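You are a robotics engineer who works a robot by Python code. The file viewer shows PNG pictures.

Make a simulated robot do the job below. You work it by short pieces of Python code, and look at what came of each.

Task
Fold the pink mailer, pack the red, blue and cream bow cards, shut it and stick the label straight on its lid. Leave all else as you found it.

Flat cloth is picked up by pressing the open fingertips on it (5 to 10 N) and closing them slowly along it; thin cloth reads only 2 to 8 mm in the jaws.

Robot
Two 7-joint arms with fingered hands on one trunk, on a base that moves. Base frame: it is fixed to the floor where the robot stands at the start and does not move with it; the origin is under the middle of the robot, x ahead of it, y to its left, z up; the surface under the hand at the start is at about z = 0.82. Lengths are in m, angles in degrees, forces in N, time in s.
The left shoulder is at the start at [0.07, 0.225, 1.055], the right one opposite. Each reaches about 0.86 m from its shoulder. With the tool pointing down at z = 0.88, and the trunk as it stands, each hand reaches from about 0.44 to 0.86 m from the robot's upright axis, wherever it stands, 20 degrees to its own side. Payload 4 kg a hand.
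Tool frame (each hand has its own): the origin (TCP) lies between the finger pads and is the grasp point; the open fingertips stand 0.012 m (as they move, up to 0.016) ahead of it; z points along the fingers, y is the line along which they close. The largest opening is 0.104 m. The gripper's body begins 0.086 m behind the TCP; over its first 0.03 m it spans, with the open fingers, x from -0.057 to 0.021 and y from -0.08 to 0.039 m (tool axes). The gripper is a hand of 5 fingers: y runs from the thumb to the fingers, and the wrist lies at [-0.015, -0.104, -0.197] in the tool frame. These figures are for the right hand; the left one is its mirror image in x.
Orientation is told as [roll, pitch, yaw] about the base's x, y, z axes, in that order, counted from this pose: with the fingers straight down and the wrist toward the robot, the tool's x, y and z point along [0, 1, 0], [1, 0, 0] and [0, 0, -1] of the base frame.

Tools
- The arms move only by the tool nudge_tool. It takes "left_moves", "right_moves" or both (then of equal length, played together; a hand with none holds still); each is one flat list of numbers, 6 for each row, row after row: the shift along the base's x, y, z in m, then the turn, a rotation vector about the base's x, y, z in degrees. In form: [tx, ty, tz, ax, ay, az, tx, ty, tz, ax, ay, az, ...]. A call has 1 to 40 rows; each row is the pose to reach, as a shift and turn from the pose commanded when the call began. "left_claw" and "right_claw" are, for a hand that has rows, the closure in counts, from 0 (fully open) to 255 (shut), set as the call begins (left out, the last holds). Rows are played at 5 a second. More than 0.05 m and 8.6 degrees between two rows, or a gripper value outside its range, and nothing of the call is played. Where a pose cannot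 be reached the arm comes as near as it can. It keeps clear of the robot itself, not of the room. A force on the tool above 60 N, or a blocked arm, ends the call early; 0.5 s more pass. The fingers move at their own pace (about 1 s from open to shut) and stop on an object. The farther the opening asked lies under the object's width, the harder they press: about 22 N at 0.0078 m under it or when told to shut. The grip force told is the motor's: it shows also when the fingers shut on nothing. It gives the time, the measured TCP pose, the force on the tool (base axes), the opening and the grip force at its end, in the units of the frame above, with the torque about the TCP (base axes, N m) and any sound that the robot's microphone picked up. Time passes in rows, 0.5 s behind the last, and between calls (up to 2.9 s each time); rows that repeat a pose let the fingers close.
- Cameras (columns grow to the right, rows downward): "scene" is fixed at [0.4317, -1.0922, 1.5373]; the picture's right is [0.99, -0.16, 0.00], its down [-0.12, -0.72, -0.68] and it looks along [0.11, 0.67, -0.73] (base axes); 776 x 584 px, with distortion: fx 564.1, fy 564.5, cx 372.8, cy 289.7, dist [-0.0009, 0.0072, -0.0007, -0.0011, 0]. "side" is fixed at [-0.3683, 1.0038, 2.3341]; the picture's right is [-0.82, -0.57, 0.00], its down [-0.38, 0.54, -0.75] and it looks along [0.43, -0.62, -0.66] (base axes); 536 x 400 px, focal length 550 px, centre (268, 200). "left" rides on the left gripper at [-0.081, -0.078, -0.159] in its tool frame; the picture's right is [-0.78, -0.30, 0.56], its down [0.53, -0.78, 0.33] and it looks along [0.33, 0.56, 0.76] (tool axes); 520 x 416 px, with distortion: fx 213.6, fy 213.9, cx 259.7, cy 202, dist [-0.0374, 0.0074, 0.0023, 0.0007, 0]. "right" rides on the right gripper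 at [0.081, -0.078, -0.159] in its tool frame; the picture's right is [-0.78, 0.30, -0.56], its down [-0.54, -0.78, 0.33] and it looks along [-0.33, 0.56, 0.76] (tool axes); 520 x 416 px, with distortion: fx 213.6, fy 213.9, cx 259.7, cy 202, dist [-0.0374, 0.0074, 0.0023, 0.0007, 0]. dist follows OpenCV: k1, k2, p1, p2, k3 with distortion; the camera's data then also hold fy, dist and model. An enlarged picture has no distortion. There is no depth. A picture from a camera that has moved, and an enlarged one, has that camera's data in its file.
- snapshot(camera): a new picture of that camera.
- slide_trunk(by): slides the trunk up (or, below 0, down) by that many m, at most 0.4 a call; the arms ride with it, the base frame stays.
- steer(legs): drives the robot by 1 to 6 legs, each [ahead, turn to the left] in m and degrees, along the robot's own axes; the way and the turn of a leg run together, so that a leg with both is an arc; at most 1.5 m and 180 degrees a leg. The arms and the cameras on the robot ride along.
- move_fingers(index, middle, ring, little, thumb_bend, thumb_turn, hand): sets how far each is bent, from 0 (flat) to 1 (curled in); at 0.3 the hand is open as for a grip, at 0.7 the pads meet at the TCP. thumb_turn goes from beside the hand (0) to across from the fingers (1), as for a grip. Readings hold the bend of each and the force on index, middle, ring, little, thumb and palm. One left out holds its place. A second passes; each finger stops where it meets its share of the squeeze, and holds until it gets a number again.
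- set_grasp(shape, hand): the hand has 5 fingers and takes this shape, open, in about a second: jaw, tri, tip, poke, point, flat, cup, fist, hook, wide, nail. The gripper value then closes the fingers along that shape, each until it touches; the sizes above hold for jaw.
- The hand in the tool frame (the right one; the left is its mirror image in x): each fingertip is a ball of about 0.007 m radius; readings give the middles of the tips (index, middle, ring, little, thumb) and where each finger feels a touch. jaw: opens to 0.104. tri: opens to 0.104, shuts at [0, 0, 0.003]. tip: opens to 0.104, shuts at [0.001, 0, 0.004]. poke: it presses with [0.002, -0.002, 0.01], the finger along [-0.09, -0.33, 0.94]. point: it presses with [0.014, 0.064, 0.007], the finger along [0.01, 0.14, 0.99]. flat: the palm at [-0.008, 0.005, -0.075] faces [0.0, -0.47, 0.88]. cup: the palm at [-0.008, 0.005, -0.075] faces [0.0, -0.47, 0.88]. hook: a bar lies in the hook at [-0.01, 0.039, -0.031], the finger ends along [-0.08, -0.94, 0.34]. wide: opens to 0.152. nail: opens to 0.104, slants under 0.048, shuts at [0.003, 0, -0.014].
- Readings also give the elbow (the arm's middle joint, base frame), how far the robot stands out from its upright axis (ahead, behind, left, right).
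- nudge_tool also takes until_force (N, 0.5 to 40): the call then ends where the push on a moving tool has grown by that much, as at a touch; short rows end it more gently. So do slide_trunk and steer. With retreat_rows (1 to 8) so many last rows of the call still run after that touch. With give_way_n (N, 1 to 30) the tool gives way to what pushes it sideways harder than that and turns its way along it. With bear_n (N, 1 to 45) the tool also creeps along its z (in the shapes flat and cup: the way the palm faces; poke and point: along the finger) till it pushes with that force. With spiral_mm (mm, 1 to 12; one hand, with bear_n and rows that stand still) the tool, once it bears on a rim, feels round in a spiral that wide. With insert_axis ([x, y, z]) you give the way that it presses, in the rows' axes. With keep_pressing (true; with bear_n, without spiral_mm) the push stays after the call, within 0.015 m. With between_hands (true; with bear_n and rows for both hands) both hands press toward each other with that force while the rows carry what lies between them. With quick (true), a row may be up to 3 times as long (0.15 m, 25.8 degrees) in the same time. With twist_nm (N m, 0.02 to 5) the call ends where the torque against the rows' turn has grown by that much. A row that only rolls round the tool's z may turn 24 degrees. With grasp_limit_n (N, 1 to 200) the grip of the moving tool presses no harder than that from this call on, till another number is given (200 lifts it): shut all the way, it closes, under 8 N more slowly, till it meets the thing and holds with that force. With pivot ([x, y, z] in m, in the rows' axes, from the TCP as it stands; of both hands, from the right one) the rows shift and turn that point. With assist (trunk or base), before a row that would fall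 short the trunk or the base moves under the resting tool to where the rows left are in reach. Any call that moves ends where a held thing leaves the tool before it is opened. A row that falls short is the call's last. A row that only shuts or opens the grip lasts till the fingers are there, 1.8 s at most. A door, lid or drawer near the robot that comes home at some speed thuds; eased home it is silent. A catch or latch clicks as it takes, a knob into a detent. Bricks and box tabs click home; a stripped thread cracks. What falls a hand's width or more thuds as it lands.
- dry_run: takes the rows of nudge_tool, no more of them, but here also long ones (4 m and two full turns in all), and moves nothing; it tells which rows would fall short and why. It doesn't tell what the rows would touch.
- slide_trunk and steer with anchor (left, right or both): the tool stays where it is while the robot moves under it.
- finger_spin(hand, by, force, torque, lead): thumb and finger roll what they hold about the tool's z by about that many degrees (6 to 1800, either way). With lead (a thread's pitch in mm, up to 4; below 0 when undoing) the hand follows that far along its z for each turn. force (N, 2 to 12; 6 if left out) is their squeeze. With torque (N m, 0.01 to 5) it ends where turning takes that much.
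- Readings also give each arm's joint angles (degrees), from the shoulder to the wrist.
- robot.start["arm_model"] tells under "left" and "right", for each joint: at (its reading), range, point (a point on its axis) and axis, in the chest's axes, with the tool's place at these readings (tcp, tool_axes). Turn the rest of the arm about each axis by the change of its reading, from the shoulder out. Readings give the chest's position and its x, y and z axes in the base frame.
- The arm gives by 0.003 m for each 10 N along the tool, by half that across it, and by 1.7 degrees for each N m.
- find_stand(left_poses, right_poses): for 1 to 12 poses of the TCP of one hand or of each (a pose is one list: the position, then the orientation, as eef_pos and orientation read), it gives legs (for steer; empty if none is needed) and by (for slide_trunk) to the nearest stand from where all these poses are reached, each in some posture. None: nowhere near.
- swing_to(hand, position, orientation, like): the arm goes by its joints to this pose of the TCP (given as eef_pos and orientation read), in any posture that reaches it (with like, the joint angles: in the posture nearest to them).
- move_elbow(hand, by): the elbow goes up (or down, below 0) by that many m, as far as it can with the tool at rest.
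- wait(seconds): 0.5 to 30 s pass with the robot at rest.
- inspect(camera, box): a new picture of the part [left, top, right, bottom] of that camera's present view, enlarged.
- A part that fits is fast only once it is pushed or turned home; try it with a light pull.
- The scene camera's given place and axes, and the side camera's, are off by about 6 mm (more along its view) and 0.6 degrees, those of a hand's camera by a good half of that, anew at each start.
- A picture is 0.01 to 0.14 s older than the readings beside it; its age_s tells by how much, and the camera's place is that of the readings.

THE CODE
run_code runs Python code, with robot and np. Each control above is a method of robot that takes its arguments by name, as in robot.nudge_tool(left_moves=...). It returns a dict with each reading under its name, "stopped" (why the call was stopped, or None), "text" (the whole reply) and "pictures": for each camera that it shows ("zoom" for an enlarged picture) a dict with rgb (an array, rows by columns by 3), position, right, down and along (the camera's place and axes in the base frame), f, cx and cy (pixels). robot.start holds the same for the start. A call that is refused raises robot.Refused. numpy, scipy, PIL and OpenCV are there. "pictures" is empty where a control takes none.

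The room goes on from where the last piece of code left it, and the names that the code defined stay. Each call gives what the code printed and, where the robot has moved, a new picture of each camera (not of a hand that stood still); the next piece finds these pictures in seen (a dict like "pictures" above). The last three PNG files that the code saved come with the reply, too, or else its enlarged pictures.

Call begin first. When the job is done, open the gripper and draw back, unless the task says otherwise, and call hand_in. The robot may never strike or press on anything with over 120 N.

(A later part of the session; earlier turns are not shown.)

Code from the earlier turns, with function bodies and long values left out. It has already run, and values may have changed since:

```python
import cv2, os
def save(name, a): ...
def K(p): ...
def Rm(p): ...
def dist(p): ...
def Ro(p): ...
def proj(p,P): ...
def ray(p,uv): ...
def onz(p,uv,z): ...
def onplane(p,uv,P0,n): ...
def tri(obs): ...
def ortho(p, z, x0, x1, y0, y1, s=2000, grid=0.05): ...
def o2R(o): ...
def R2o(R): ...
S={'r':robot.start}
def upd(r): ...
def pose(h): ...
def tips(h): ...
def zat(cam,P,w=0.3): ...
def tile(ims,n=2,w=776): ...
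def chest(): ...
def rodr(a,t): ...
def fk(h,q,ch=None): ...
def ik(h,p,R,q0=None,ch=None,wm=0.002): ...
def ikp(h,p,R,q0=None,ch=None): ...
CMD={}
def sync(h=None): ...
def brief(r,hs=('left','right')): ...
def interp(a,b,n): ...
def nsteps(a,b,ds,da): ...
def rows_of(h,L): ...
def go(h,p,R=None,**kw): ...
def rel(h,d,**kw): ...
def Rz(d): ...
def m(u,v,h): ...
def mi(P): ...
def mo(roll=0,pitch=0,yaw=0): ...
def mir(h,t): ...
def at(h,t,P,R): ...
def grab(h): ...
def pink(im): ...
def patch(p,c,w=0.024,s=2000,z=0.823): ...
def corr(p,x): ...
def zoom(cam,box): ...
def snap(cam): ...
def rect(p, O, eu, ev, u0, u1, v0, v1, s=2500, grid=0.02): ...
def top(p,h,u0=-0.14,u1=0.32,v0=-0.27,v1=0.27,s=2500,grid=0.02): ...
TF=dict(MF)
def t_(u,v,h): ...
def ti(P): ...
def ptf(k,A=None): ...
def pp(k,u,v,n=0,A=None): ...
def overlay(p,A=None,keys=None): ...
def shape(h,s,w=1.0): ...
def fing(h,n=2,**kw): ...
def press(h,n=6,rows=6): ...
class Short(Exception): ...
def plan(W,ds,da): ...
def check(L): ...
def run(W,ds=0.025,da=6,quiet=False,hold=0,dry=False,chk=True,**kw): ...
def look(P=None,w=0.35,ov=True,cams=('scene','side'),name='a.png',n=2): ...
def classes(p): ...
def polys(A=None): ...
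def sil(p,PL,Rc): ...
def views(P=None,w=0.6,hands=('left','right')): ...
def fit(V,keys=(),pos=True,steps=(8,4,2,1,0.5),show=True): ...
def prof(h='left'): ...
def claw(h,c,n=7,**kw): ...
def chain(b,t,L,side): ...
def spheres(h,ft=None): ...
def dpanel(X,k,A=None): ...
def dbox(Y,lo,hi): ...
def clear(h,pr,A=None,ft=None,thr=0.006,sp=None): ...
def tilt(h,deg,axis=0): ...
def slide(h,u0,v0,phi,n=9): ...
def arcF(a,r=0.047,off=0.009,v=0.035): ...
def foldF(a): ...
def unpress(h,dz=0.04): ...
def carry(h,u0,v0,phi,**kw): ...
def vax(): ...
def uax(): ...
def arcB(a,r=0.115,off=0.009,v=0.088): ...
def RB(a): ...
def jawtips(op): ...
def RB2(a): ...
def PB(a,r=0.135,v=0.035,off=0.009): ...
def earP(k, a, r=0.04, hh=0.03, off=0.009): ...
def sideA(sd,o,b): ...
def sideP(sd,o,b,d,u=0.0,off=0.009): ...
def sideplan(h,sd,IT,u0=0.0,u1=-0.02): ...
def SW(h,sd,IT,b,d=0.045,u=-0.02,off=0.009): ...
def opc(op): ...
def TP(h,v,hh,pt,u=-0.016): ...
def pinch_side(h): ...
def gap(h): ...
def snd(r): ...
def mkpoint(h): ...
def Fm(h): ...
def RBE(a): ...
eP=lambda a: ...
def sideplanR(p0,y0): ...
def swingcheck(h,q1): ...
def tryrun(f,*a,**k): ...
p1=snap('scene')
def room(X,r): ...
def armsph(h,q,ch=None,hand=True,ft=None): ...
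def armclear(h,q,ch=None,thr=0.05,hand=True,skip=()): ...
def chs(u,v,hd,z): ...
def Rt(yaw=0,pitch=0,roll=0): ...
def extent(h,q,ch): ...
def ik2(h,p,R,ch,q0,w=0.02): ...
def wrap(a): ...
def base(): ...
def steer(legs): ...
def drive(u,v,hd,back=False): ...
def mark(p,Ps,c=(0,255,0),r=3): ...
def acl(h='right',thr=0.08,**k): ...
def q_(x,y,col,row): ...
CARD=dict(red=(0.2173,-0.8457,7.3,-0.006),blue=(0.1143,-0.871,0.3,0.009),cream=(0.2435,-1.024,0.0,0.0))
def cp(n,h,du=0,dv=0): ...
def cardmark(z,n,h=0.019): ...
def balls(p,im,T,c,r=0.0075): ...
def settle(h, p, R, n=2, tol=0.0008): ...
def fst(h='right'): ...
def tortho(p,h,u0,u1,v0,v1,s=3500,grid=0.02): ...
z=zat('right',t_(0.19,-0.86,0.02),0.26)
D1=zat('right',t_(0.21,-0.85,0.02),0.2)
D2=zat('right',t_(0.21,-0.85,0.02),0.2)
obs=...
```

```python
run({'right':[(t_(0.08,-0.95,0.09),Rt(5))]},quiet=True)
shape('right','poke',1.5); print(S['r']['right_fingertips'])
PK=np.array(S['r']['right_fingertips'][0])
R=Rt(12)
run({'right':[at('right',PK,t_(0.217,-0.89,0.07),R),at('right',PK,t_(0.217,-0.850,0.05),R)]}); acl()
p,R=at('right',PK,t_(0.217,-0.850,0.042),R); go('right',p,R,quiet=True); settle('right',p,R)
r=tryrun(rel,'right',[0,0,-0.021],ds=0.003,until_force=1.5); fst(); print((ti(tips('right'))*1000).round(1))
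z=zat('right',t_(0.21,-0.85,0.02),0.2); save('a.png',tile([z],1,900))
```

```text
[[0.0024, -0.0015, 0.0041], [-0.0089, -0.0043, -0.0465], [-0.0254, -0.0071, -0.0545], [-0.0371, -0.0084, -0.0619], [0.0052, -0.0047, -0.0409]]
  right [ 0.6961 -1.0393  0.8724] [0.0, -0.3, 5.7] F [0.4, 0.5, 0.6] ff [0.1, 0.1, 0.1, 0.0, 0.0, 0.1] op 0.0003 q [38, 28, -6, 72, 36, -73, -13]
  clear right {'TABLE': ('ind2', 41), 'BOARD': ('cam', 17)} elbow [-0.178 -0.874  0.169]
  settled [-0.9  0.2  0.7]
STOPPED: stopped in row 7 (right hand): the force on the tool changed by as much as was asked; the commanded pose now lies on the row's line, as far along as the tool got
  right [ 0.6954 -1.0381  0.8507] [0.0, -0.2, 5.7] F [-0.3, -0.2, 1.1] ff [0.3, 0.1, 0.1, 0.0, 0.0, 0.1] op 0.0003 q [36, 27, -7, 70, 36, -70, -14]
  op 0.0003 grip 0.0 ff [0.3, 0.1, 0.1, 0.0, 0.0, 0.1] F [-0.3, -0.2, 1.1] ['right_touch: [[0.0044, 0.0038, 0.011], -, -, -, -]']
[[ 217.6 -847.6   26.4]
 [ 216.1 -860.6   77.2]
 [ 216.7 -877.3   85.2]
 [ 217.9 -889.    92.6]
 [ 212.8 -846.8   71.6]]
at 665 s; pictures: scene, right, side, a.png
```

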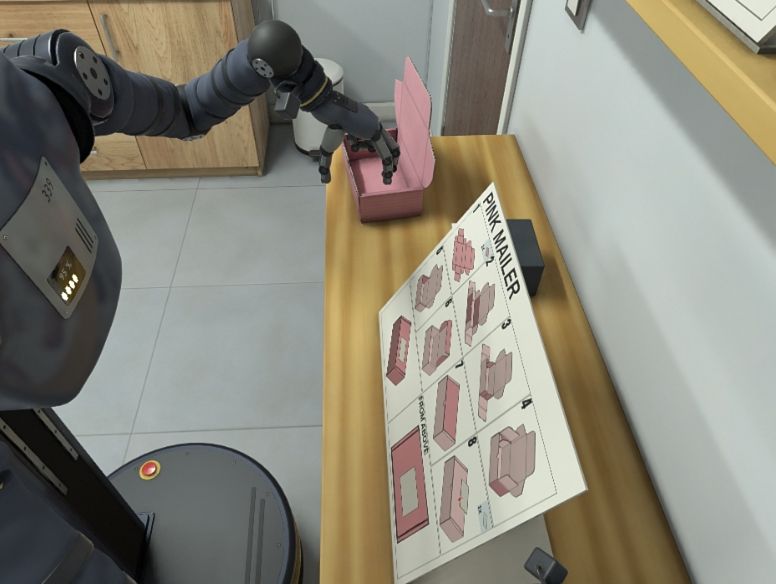

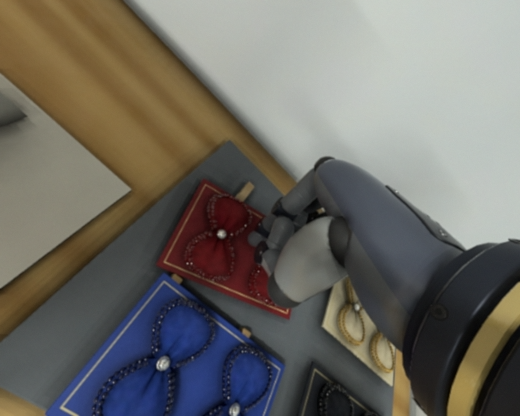

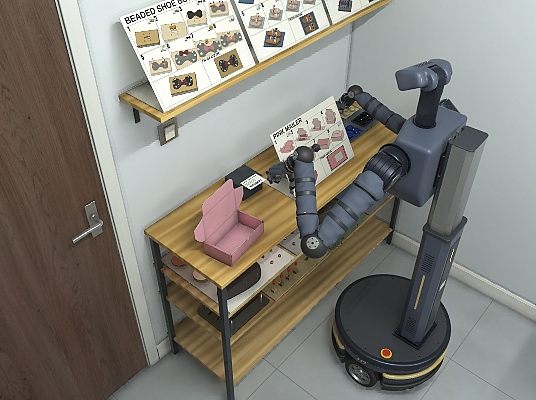

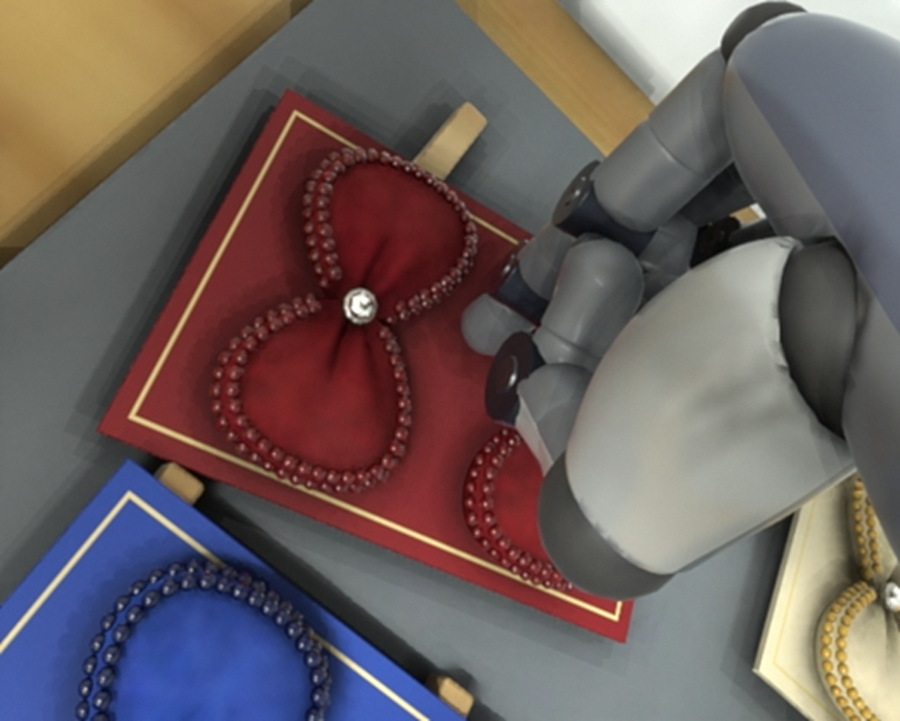

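```python
U=Rz(-6.3)@np.array([1.,0,0]); V=Rz(-6.3)@np.array([0,1.,0])
rel('right',[0,0,-0.0012],quiet=True,hold=2); fst()
r=tryrun(rel,'right',U*0.013,ds=0.003,hold=2); fst(); print((ti(tips('right')[0])*1000).round(1))
za=zat('right',t_(0.21,-0.85,0.02),0.2)
r=tryrun(rel,'right',U*0.013,ds=0.003,hold=2); fst(); print((ti(tips('right')[0])*1000).round(1))
z=zat('right',t_(0.21,-0.85,0.02),0.2); save('a.png',np.hstack([tortho(x,0.019,0.13,0.31,-0.95,-0.75) for x in (za,z)]))
```

```text
op 0.0003 grip 0.0 ff [2.1, 0.0, 0.0, 0.0, 0.0, 0.0] F [0.3, -0.9, 1.9] ['right_touch: [[0.0051, 0.0047, 0.0104], -, -, -, -]']
  right [ 0.7087 -1.0398  0.8477] [0.0, -0.3, 5.7] F [-0.47, 0.03, 1.79] ff [2.3, 0.1, 0.1, 0.0, 0.0, 0.0] op 0.0003 q [39, 26, -7, 66, 36, -68, -16]
  op 0.0003 grip 0.0 ff [2.3, 0.1, 0.1, 0.0, 0.0, 0.0] F [-0.7, -0.7, 2.6] ['right_touch: [[0.0058, 0.0009, 0.0097], -, -, -, -]']
[ 228.7 -848.4   26. ]
  right [ 0.7209 -1.0419  0.8477] [0.0, -0.2, 5.7] F [-0.35, -0.04, 1.16] ff [0.1, 0.0, 0.0, 0.0, 0.0, 0.0] op 0.0003 q [42, 25, -8, 62, 35, -67, -17]
  op 0.0003 grip 0.0 ff [0.1, 0.0, 0.0, 0.0, 0.0, 0.0] F [1.0, -0.7, 0.8] []
[ 241.1 -849.1   26. ]
at 670 s; pictures: scene, right, side, a.png
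```

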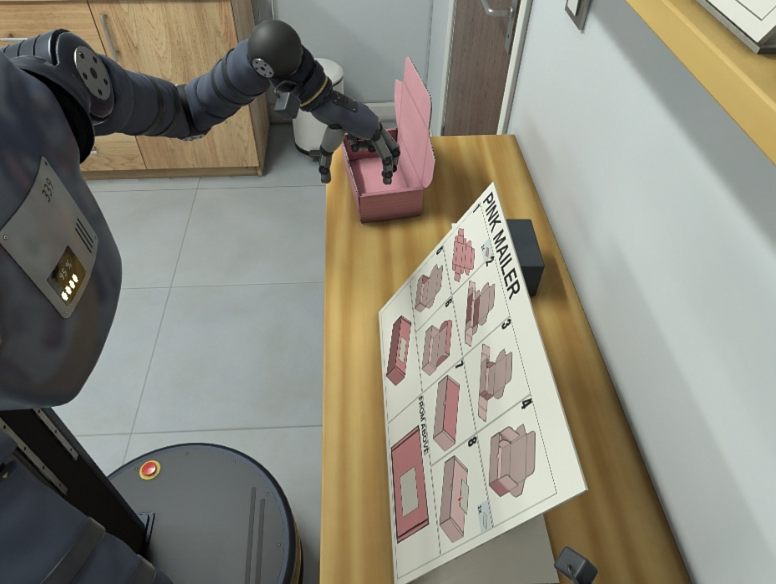

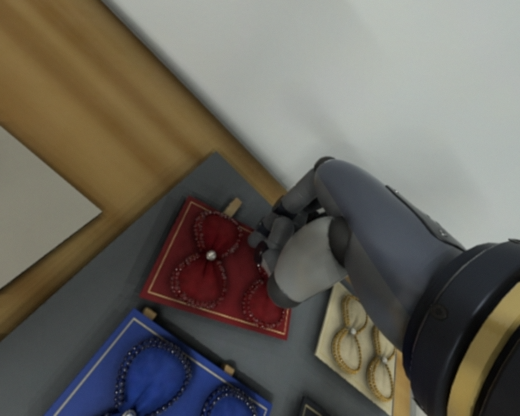

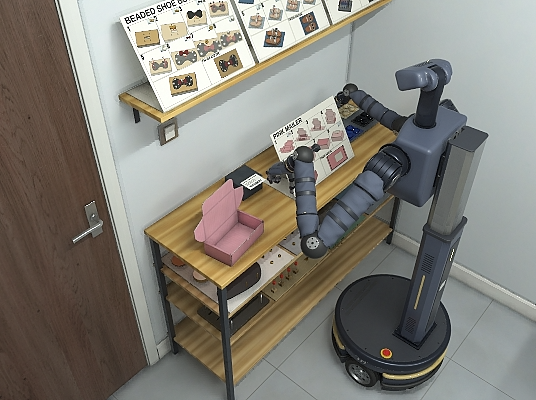

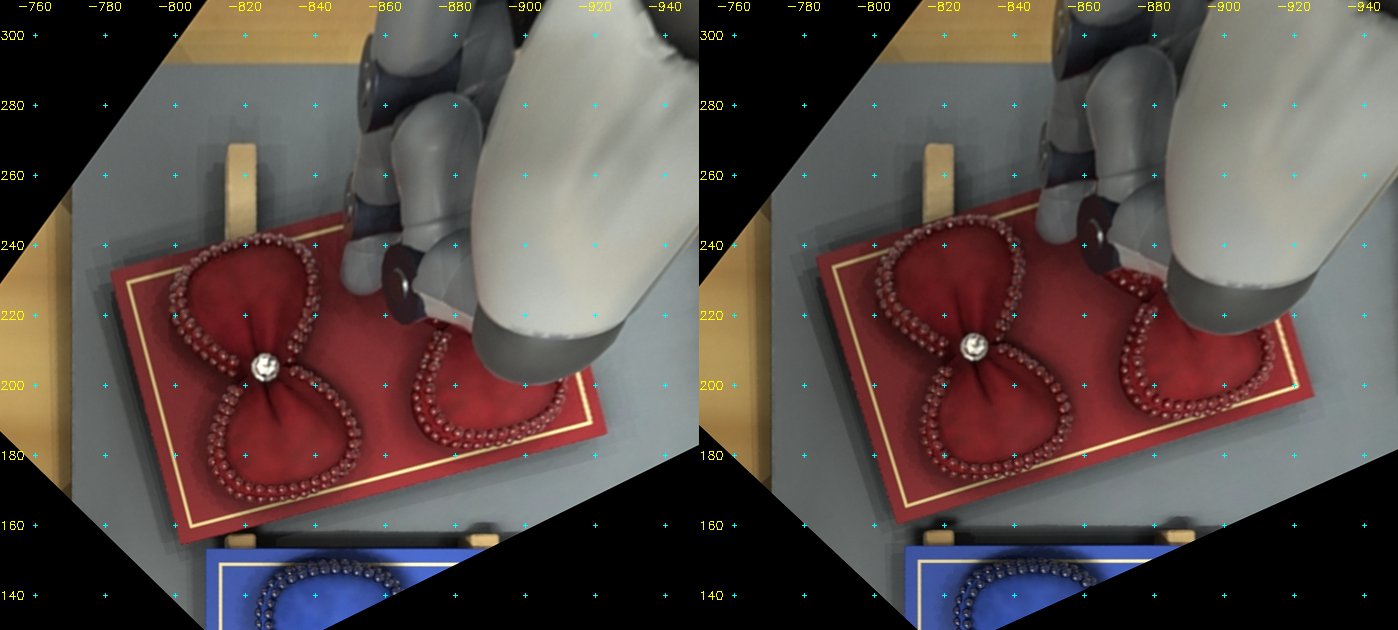

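```python
R=Rt(12); PK=np.array(S['r']['right_fingertips'][0])
def pk(u,v,h): return at('right',PK,t_(u/1e3,v/1e3,h/1e3),R)
sync(); run({'right':[(CMD['right'][0]+[0,0,0.018],None),pk(165.5,-858,42),pk(165.5,-858,30)]},quiet=True)
settle('right',*pk(165.5,-858,30))
r=tryrun(run,{'right':[pk(165.5,-858,17.5)]},ds=0.003,until_force=1.5); print((ti(tips('right')[0])*1000).round(1))
z=zat('right',t_(0.2,-0.85,0.02),0.22); save('a.png',tile([z],1,900))
```

```text
settled [-1.3 -2.   0.2]
  right [ 0.6435 -1.0423  0.839 ] [0.1, 0.1, 5.7] F [0.1, 0.1, -0.2] ff [0.2, 0.0, 0.1, 0.0, 0.0, 0.1] op 0.0003 q [26, 30, -3, 82, 38, -72, -12]
[ 166.  -859.5   16.9]
at 675 s; pictures: scene, right, side, a.png
```

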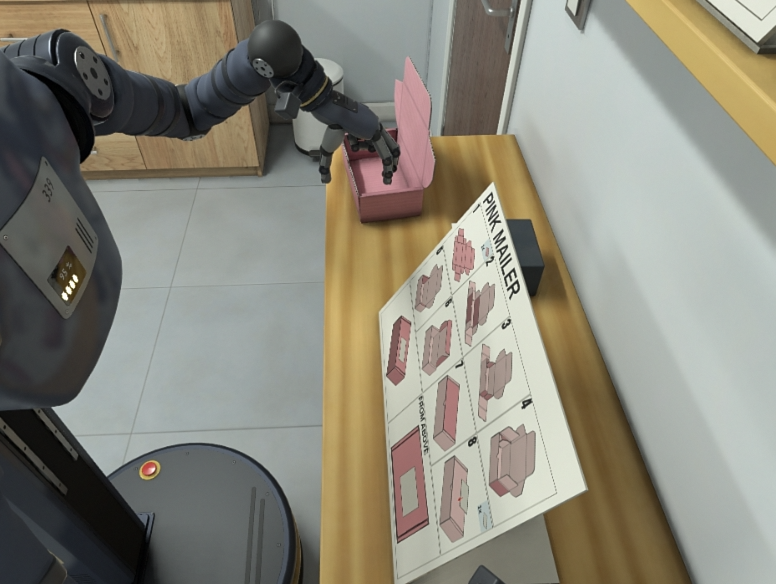

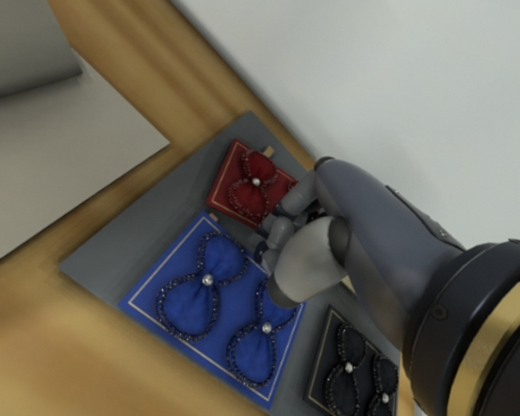

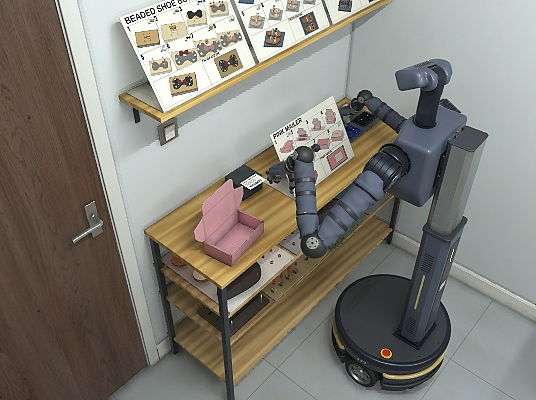

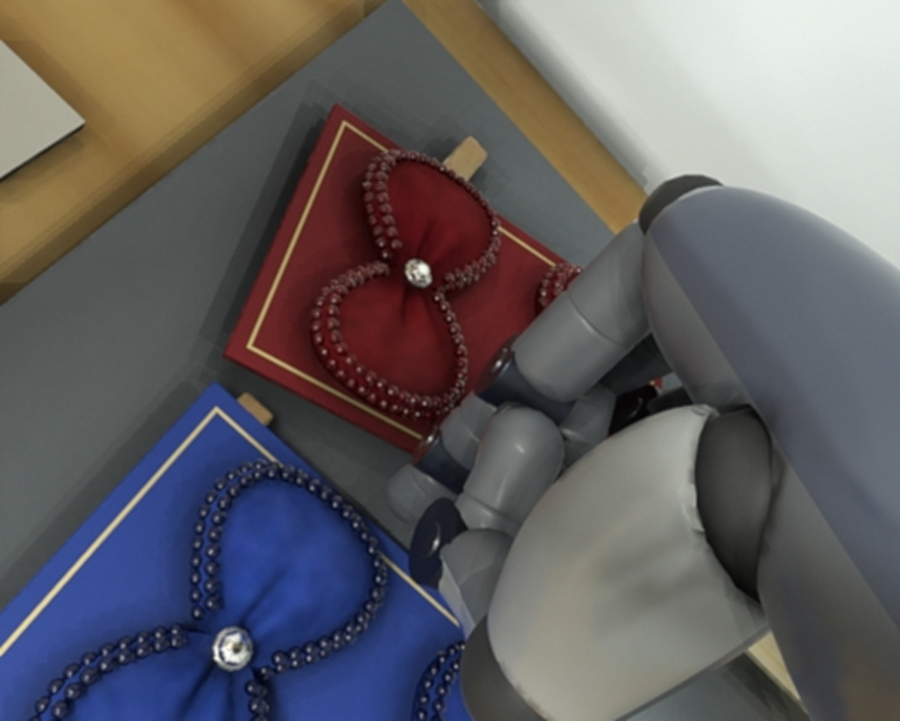

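```python
R=Rt(16)
r=tryrun(run,{'right':[pk(170,-846,17.3),pk(176,-839,17.3),pk(187,-840,17.3)]},ds=0.003,until_force=4); acl()
run({'right':[pk(180,-845,19),pk(178,-850,45),pk(178,-920,60)]},quiet=True)
z=zat('right',t_(0.22,-0.85,0.02),0.22); save('a.png',tortho(z,0.0195,0.13,0.31,-0.97,-0.75))
```

```text
right [ 0.6684 -1.0262  0.8391] [0.1, 0.2, 9.8] F [-1.1, -0.3, 0.3] ff [0.9, 0.0, 0.0, 0.0, 0.0, 0.0] op 0.0003 q [31, 29, -6, 77, 39, -71, -16]
  clear right {'TABLE': ('ind2', 9), 'BOARD': ('cam', 15)} elbow [-0.207 -0.876  0.147]
at 679 s; pictures: scene, right, side, a.png
```

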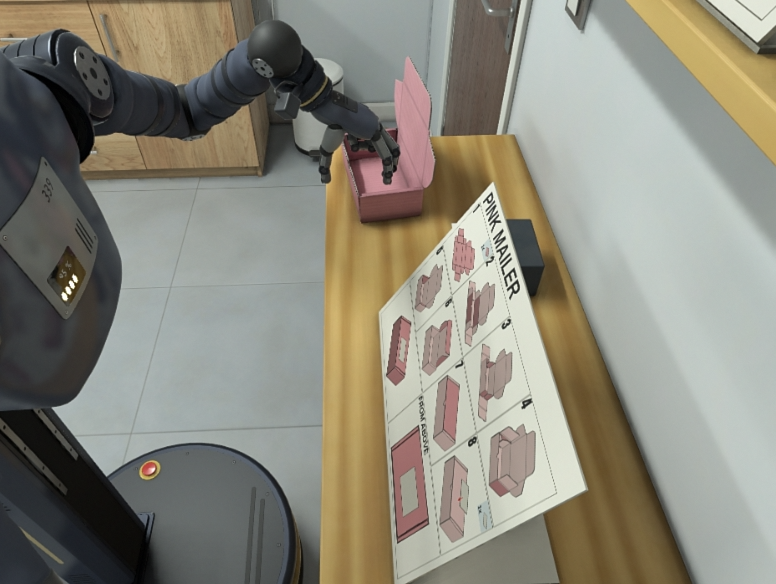

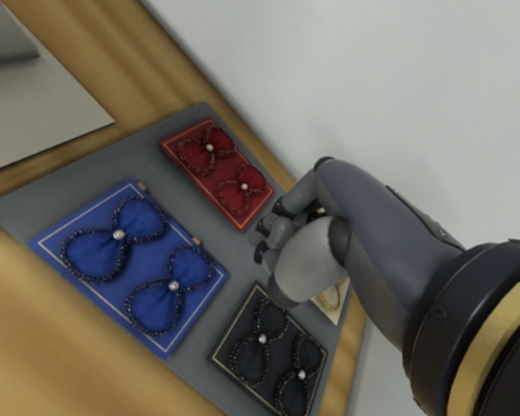

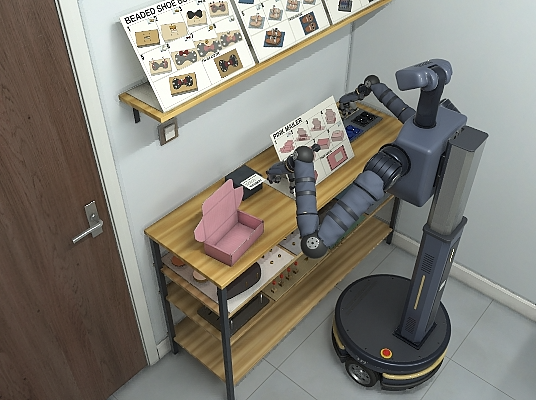

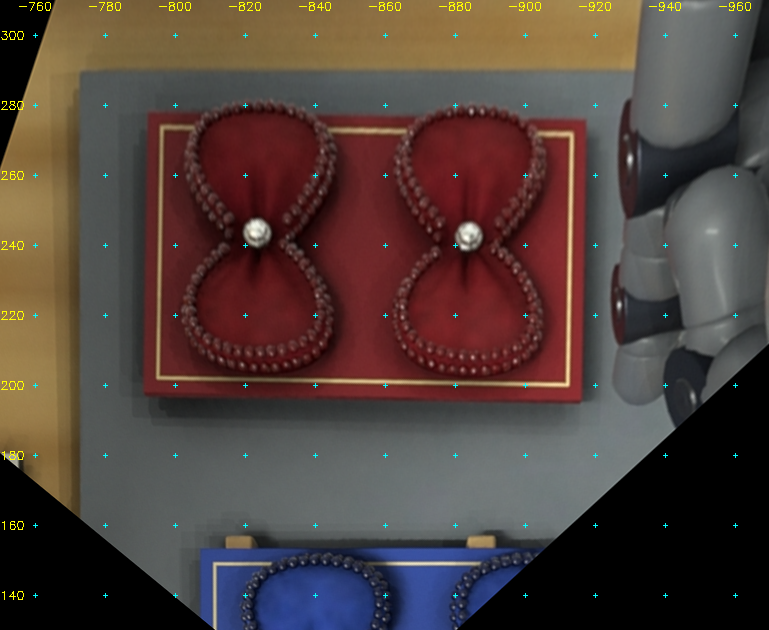

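```python
CARD['red']=(0.2373,-0.854,-1.0,-0.001)
go('right',t_(0.18,-0.92,0.085),Rt(5),quiet=True)
shape('right','tri',1.0); claw('right',opc(0.091),8,grasp_limit_n=5)
run({'right':[cp('red',0.07,0,-0.03),cp('red',0.036,0.001)]},quiet=True); acl()
settle('right',*cp('red',0.036,0.001))
r=tryrun(rel,'right',[0,0,-0.022],ds=0.003,until_force=1.5); fst()
print((ti(tips('right'))*1000).round(1),(ti(pose('right')[0])*1000).round(1))
r=upd(robot.nudge_tool(right_moves=[0.]*6*5,bear_n=3)); fst(); print((ti(pose('right')[0])*1000).round(1))
z=zat('right',cp('red',0.02)[0],0.19); save('a.png',tile([z['rgb']],1,900))
```

```text
clear right {'TABLE': ('ind2', 22), 'BACK': ('mid0', 37), 'BOARD': ('cam', 5)} elbow [-0.169 -0.858  0.163]
  settled [-0.5 -0.2  0.2]
STOPPED: stopped in row 8 (right hand): the force on the tool changed by as much as was asked; the commanded pose now lies on the row's line, as far along as the tool got
  right [ 0.7146 -1.0434  0.839 ] [0.1, -0.1, -7.2] F [-1.0, -0.8, 0.6] ff [0.0, 0.7, 0.0, 0.1, 0.0, 0.0] op 0.0905 q [38, 25, -9, 67, 26, -66, 0]
  op 0.0905 grip 0.0 ff [0.0, 0.7, 0.0, 0.1, 0.0, 0.0] F [-1.0, -0.8, 0.6] ['right_touch: [-, [-0.0129, 0.0534, 0.0128], -, -, -]']
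[[ 290.3 -845.9   14.4]
 [ 289.8 -864.6   15.7]
 [ 230.6 -879.5   73.4]
 [ 228.8 -890.1   81. ]
 [ 184.6 -853.4   15.2]] [ 238.2 -854.1   19. ]
  op 0.0902 grip 0.0 ff [0.1, 2.5, 0.1, 0.1, 0.0, 0.0] F [-0.9, 1.2, 3.2] ['right_touch: [-, [-0.0106, 0.0544, 0.0118], -, -, -]']
[ 238.7 -853.6   18.5]
at 690 s; pictures: scene, right, side, a.png
```

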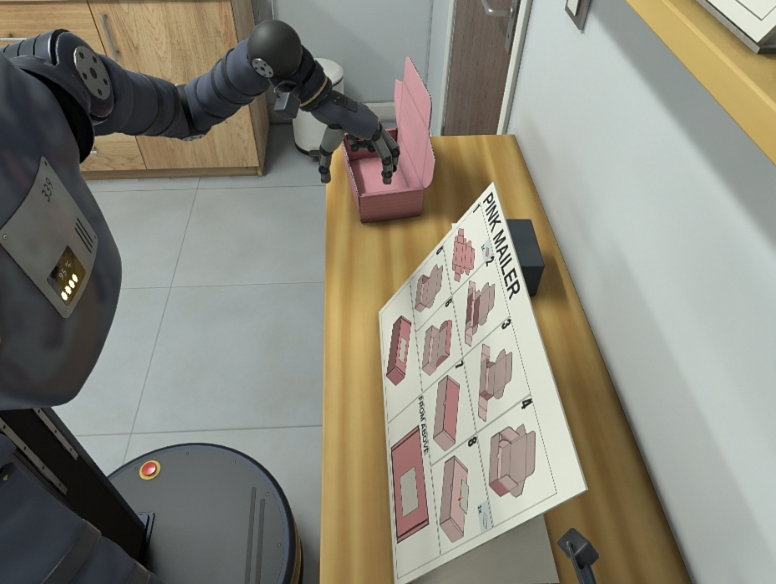

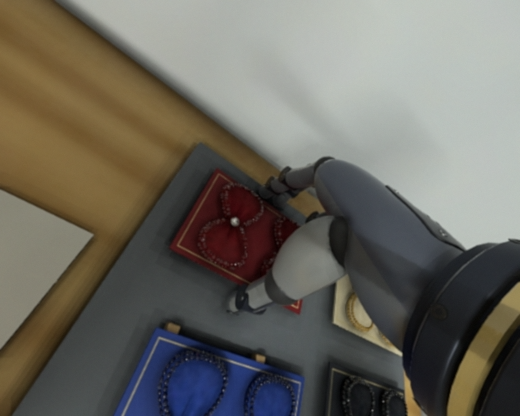

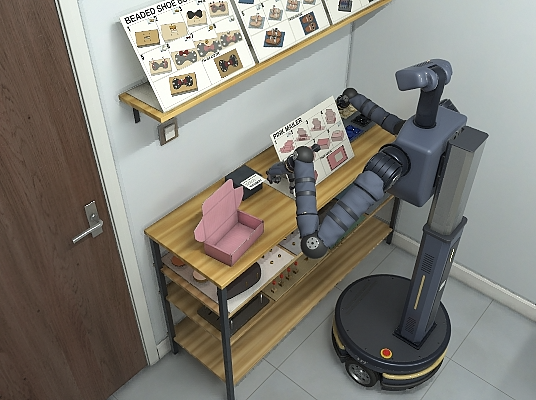

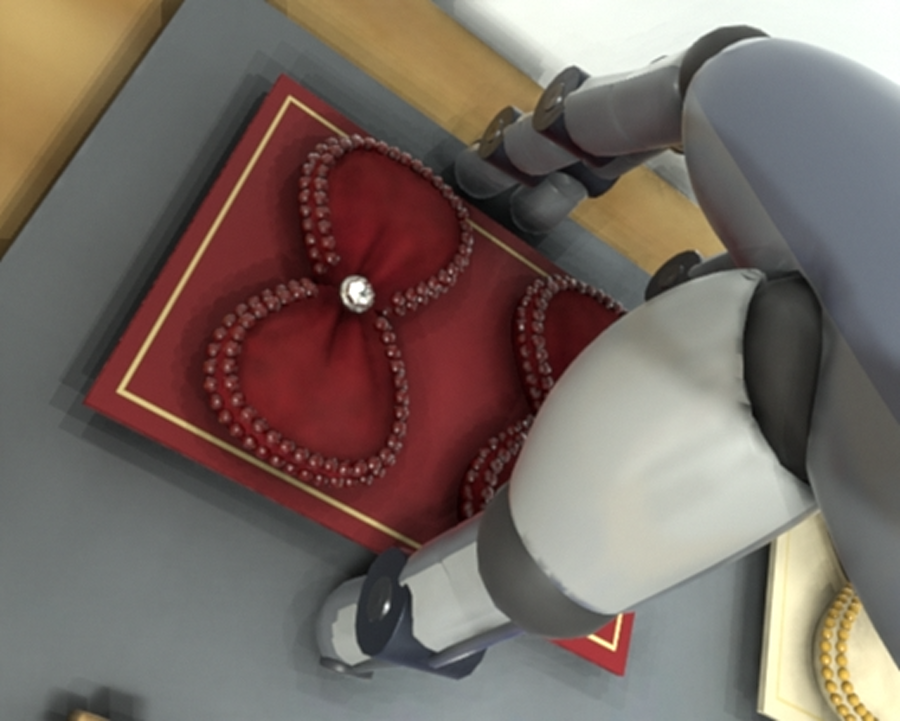

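```python
def level(h='right',ax=None,n=5):
    for i in range(n):
        ff=S['r'][h+'_finger forces']
        if ff[4]>0.5: break
        p,R=pose(h); piv=tips(h)[1]-p
        a=-R[:,0]*0.5*(1 if h=='right' else 1)
        upd(robot.nudge_tool(**{h+'_moves':[0,0,0,*map(float,a)]*3},pivot=[float(x) for x in piv])); fst(h); print('   ',S['r'][h+'_orientation'],(ti(tips(h))[[0,1,4],2]*1000).round(1))
    sync(h)
level()
```

```text
op 0.0912 grip 0.0 ff [0.1, 3.5, 0.0, 0.1, 0.0, 0.0] F [-1.1, 0.6, 3.0] ['right_touch: [-, [-0.0112, 0.0545, 0.0126], -, -, -]']
    [0.0, -0.8, -7.1] [14.7 16.  14.3]
  op 0.0906 grip 0.0 ff [0.0, 1.5, 0.1, 0.0, 1.7, 0.0] F [0.4, 0.6, 3.5] ['right_touch: [-, [-0.0114, 0.0551, 0.0112], -, -, [0.0005, -0.0552, 0.0099]]']
    [0.0, -0.9, -7.1] [15.4 17.7 14.8]
at 692 s; pictures: scene, side
```

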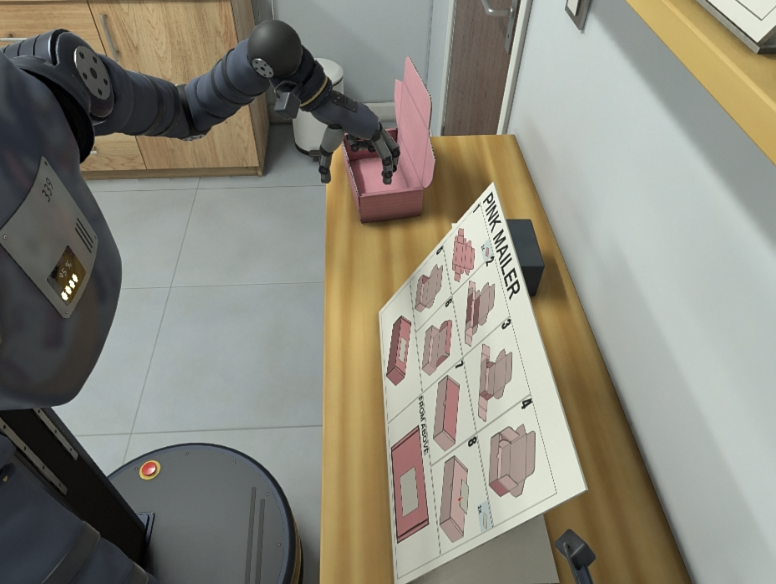

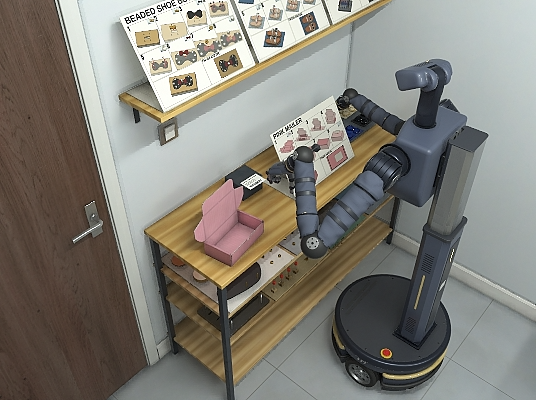

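```python
r=claw('right',opc(0.066),10,grasp_limit_n=5); fst(); print(r['stopped'],r['right_fingertips'])
za=zat('right',cp('red',0.02)[0],0.19); sync()
for i in range(3):
    r=tryrun(rel,'right',[0,0,0.003],ds=0.0015,quiet=True,hold=2); fst(); print((ti(pose('right')[0])*1000).round(1))
    if r['stopped']: break
zb=zat('right',cp('red',0.029)[0],0.19); save('a.png',tile([za,zb],2,800))
```

```text
op 0.077 grip 4.6 ff [2.6, 3.0, 0.1, 0.0, 8.3, 0.1] F [0.0, -0.4, 4.9] ['right_touch: [[0.0081, 0.0392, 0.0028], [-0.0108, 0.0405, 0.0048], -, -, [0.0024, -0.046, 0.0059]]']
None [[0.0086, 0.0445, 0.004], [-0.0094, 0.0447, 0.0036], [-0.0252, -0.0064, -0.0636], [-0.0372, -0.006, -0.0685], [0.0004, -0.0464, 0.0033]]
  op 0.0771 grip 4.7 ff [2.8, 2.7, 0.1, 0.1, 6.5, 0.0] F [-0.4, -0.7, 1.4] ['right_touch: [[0.008, 0.0389, 0.0036], [-0.0089, 0.0386, 0.0033], -, -, [0.0009, -0.0418, 0.0033]]']
[ 237.3 -855.3   18.9]
  op 0.0771 grip 5.4 ff [3.0, 2.7, 0.0, 0.0, 5.7, 0.1] F [0.4, 0.1, 0.2] ['right_touch: [[0.0083, 0.0382, 0.0036], [-0.0095, 0.0391, 0.0023], -, -, [0.0002, -0.0403, 0.0021]]']
[ 238.3 -855.2   22.3]
  op 0.0771 grip 5.1 ff [3.0, 2.8, 0.1, 0.0, 5.8, 0.1] F [-0.2, -0.5, -0.7] ['right_touch: [[0.0082, 0.0401, 0.0035], [-0.0089, 0.039, 0.0021], -, -, [0.0, -0.0415, 0.0016]]']
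[ 238.2 -855.2   26.6]
at 697 s; pictures: scene, right, side, a.png
```

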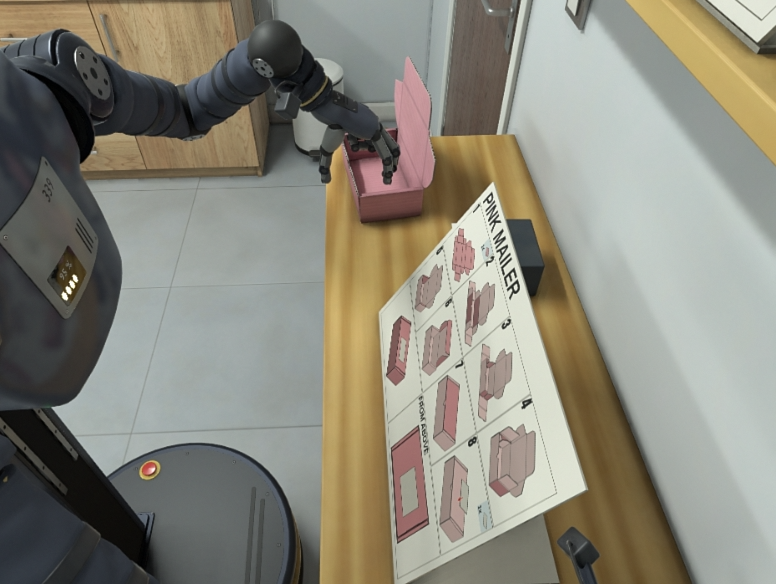

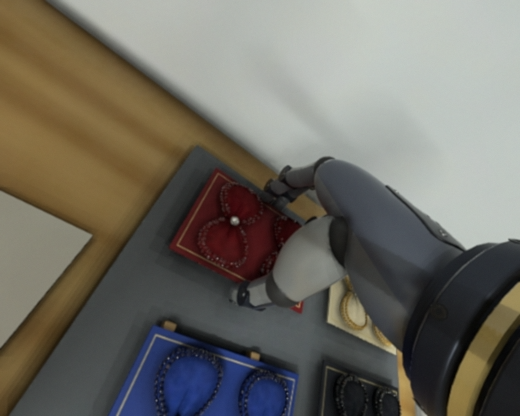

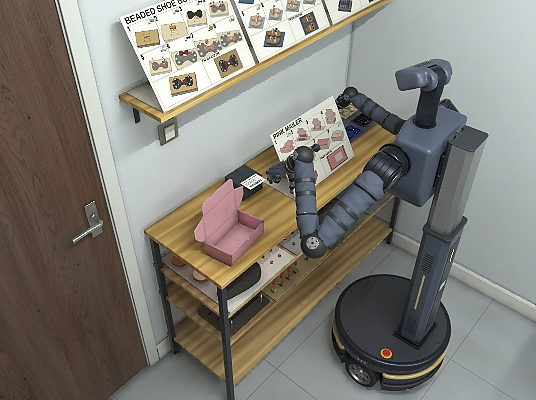

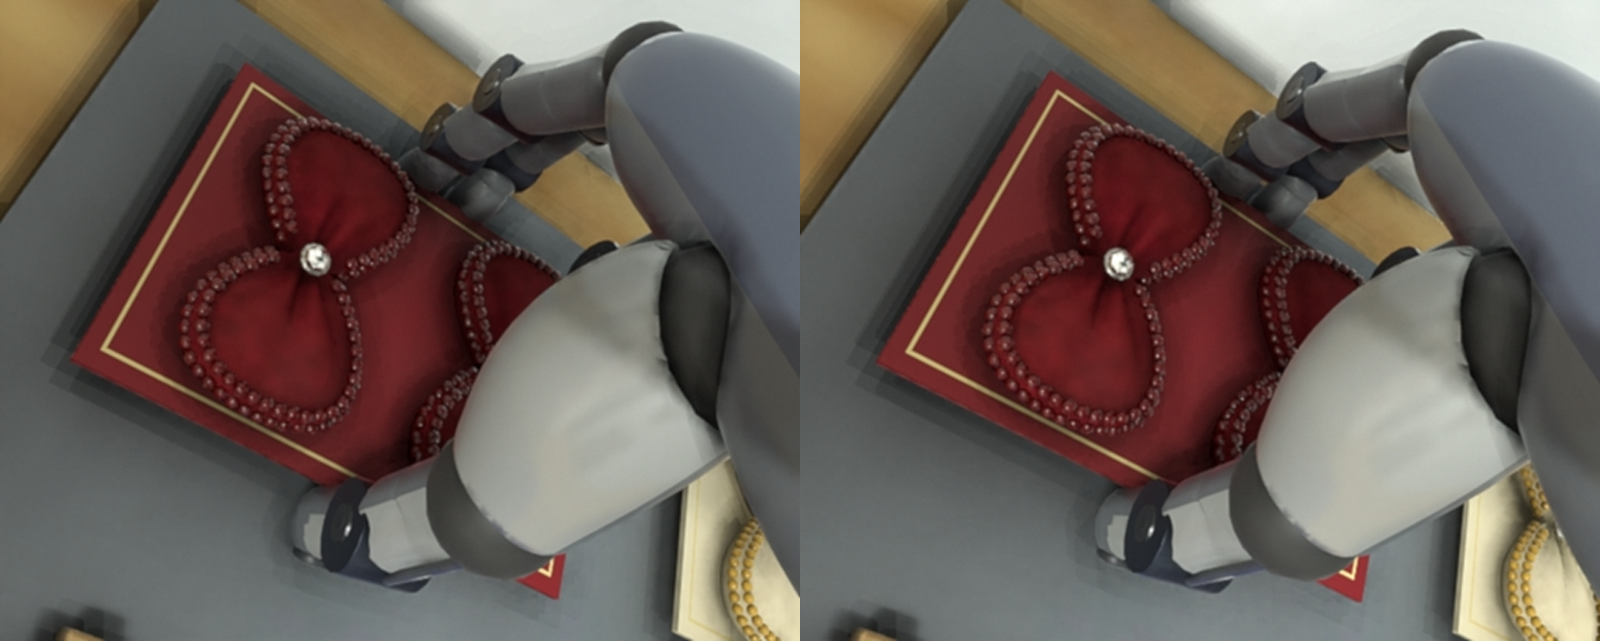

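```python
HB=[160,160,330,330]
def held(): return zoom('right',HB)
def knot(z,n=1):
    g=z['rgb'].astype(float).min(2); g=cv2.GaussianBlur(g,(0,0),3); H,W=g.shape
    sub=g[int(H*.25):int(H*.5),int(W*.3):int(W*.55)]; y,x=np.unravel_index(sub.argmax(),sub.shape); return x+int(W*.3),y+int(H*.25)
H0=held()
r=upd(robot.wait(seconds=20)); fst(); print(r['right_mean force'] if 'right_mean force' in r else '')
H1=held()
print(knot(H0),knot(H1))
d=np.abs(H0['rgb'].astype(int)-H1['rgb']).astype(np.uint8)
save('a.png',tile([H0,H1,np.clip(d.astype(int)*3,0,255).astype(np.uint8)],3,520))
```

```text
op 0.0756 grip 4.9 ff [2.8, 2.4, 0.0, 0.0, 5.6, 0.1] F [0.1, 0.3, -0.1] ['right_touch: [[0.0085, 0.0387, 0.0013], [-0.0089, 0.0381, 0.0028], -, -, [0.0002, -0.0407, 0.0022]]']
[-0.01, 0.04, -0.18]
(np.int64(235), np.int64(146)) (np.int64(236), np.int64(146))
at 717 s; pictures: scene, side, a.png
```

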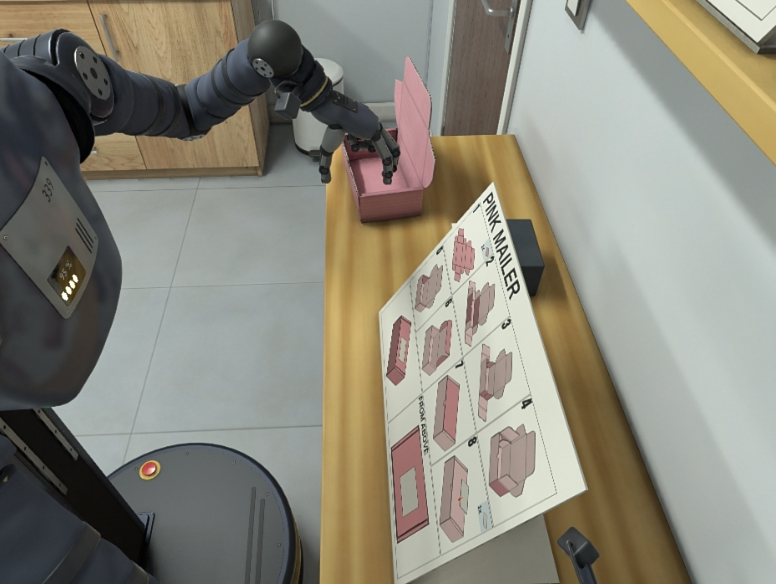

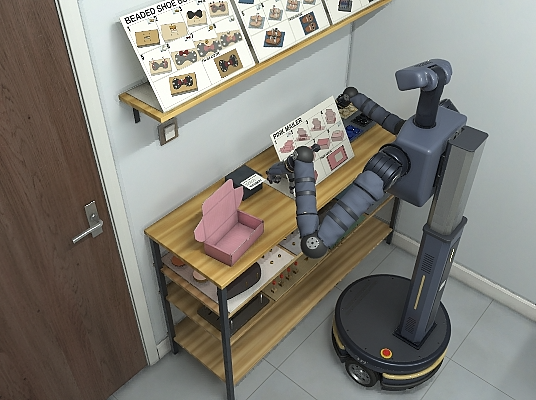

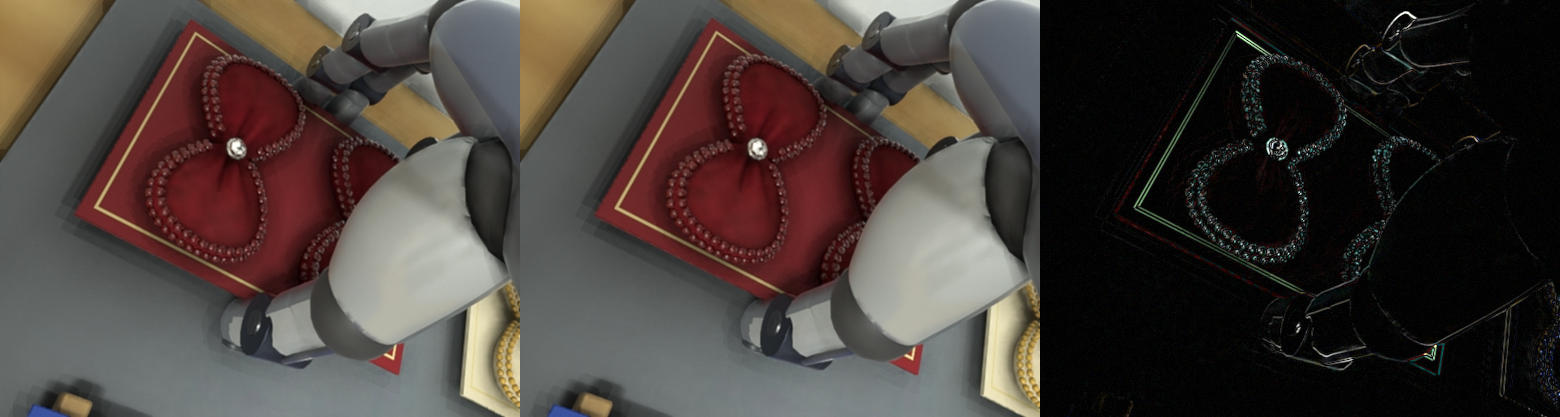

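```python
print(onz(p1,(170,178),0),onz(p1,(262,175),0),onz(p1,(320,155),0))
sync()
run({'right':[(CMD['right'][0]+[0,0,0.02],None),(t_(0.225,-0.885,0.07),Rt(0)),(t_(0.10,-0.90,0.10),Rt(0)),(t_(-0.03,-0.88,0.17),Rt(0))]},ds=0.02); fst(); acl()
H2=held(); print(knot(H2)); save('a.png',tile([H1,H2],2,640))
```

```text
[[-0.1448  1.1406  0.    ]] [[0.2674 1.0999 0.    ]] [[0.544  1.2186 0.    ]]
  right [ 0.446  -1.0387  0.9883] [0.0, -0.4, -6.6] F [-0.2, 0.3, 0.6] ff [3.5, 0.9, 0.0, 0.0, 4.7, 0.1] op 0.0745 q [1, 43, 25, 132, 48, -100, 14]
  op 0.0745 grip 5.7 ff [3.5, 0.9, 0.0, 0.0, 4.7, 0.1] F [-0.2, 0.3, 0.6] ['right_touch: [[0.0093, 0.0405, 0.0015], [-0.0082, 0.0394, -0.0033], -, -, [0.0001, -0.0403, 0.0013]]']
  clear right {} elbow [-0.349 -0.953  0.15 ]
(np.int64(224), np.int64(148))
at 721 s; pictures: scene, right, side, a.png
```

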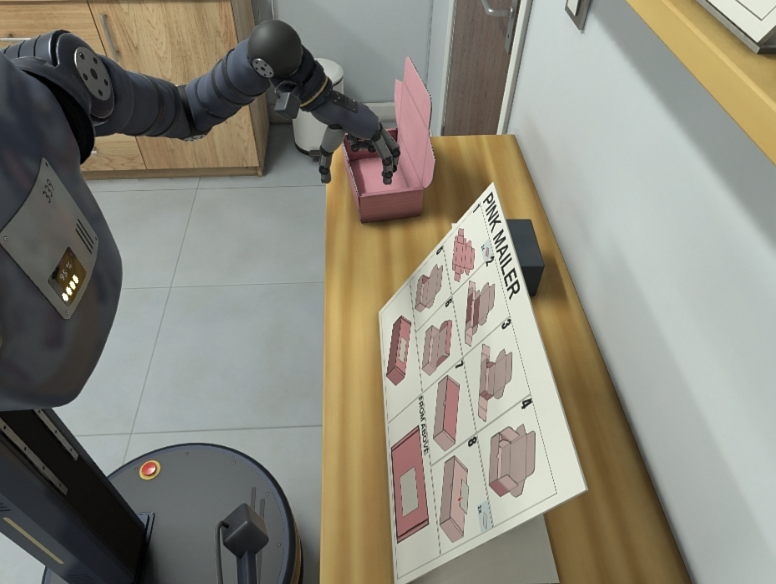

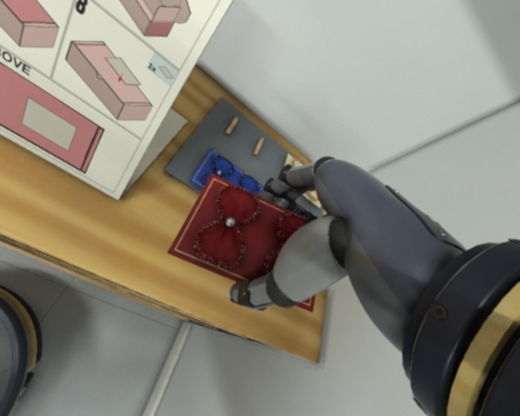

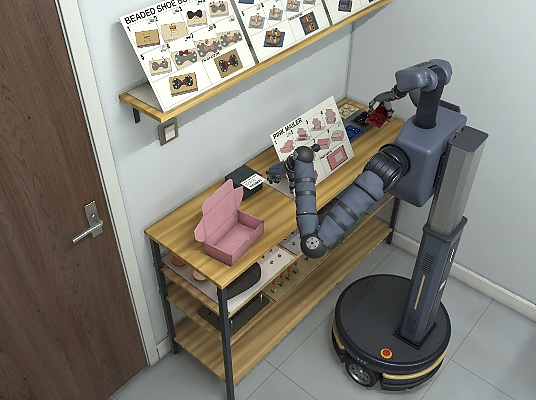

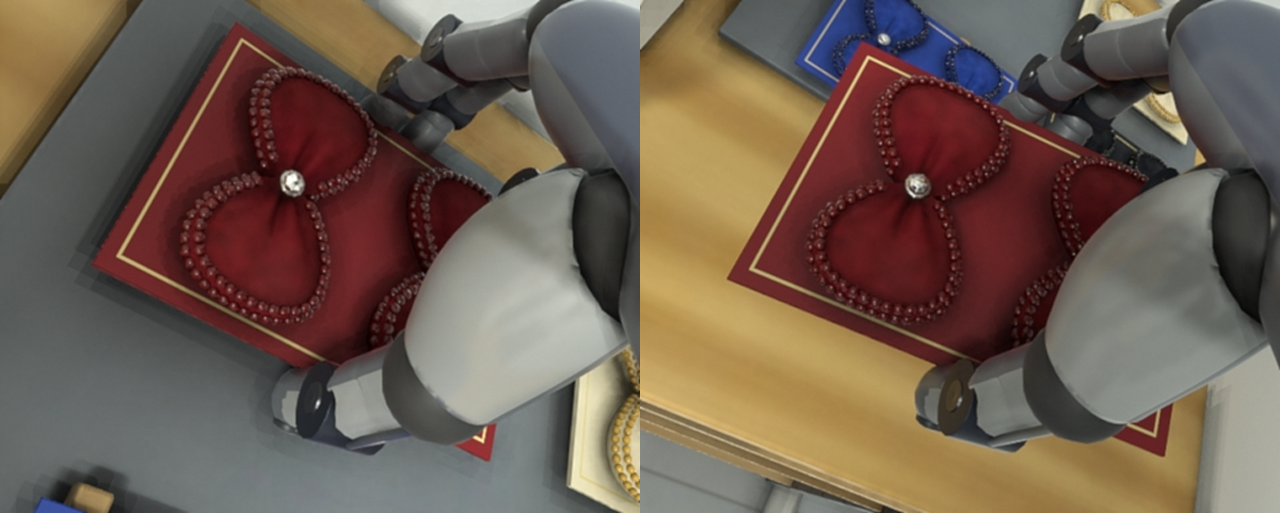

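```python
run({'right':[(t_(0.0,-0.92,0.055),Rt(0))]},ds=0.02,quiet=True); fst(); Hs=[held()]
for k in range(2):
    run({'right':[(t_(0.0,-0.86,0.055),Rt(0)),(t_(0.0,-0.96,0.055),Rt(0))]*3},ds=0.02,quiet=True); fst(); Hs.append(held())
print([knot(x) for x in Hs],S['r']['right_fingertips'],S['r']['right_bend']); save('a.png',tile(Hs,3,520))
```

```text
op 0.0714 grip 5.2 ff [4.3, 0.8, 0.1, 0.0, 5.2, 0.1] F [-0.8, 0.5, -0.2] ['right_touch: [[0.0099, 0.0408, 0.0007], [-0.0071, 0.0409, -0.0041], -, -, [0.0013, -0.0388, 0.0006]]']
  op 0.0723 grip 5.1 ff [4.2, 0.4, 0.0, 0.1, 4.7, 0.0] F [0.6, -0.4, -0.9] ['right_touch: [[0.0084, 0.041, 0.0013], [-0.0073, 0.0406, -0.0048], -, -, [0.001, -0.0382, 0.0014]]']
  op 0.0717 grip 4.7 ff [4.2, 0.3, 0.0, 0.1, 4.6, 0.0] F [-1.3, -0.9, -0.5] ['right_touch: [[0.0096, 0.0407, 0.0012], [-0.0087, 0.0406, -0.0056], -, -, [0.0007, -0.0392, 0.0006]]']
[(np.int64(225), np.int64(144)), (np.int64(221), np.int64(146)), (np.int64(221), np.int64(147))] [[0.0086, 0.0455, 0.0043], [-0.0087, 0.041, 0.0044], [-0.0245, -0.0044, -0.0645], [-0.0372, -0.006, -0.0685], [0.0, -0.045, 0.0028]] [0.41, 0.44, 1.0, 1.0, 0.42, 0.99]
at 736 s; pictures: scene, right, side, a.png
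```

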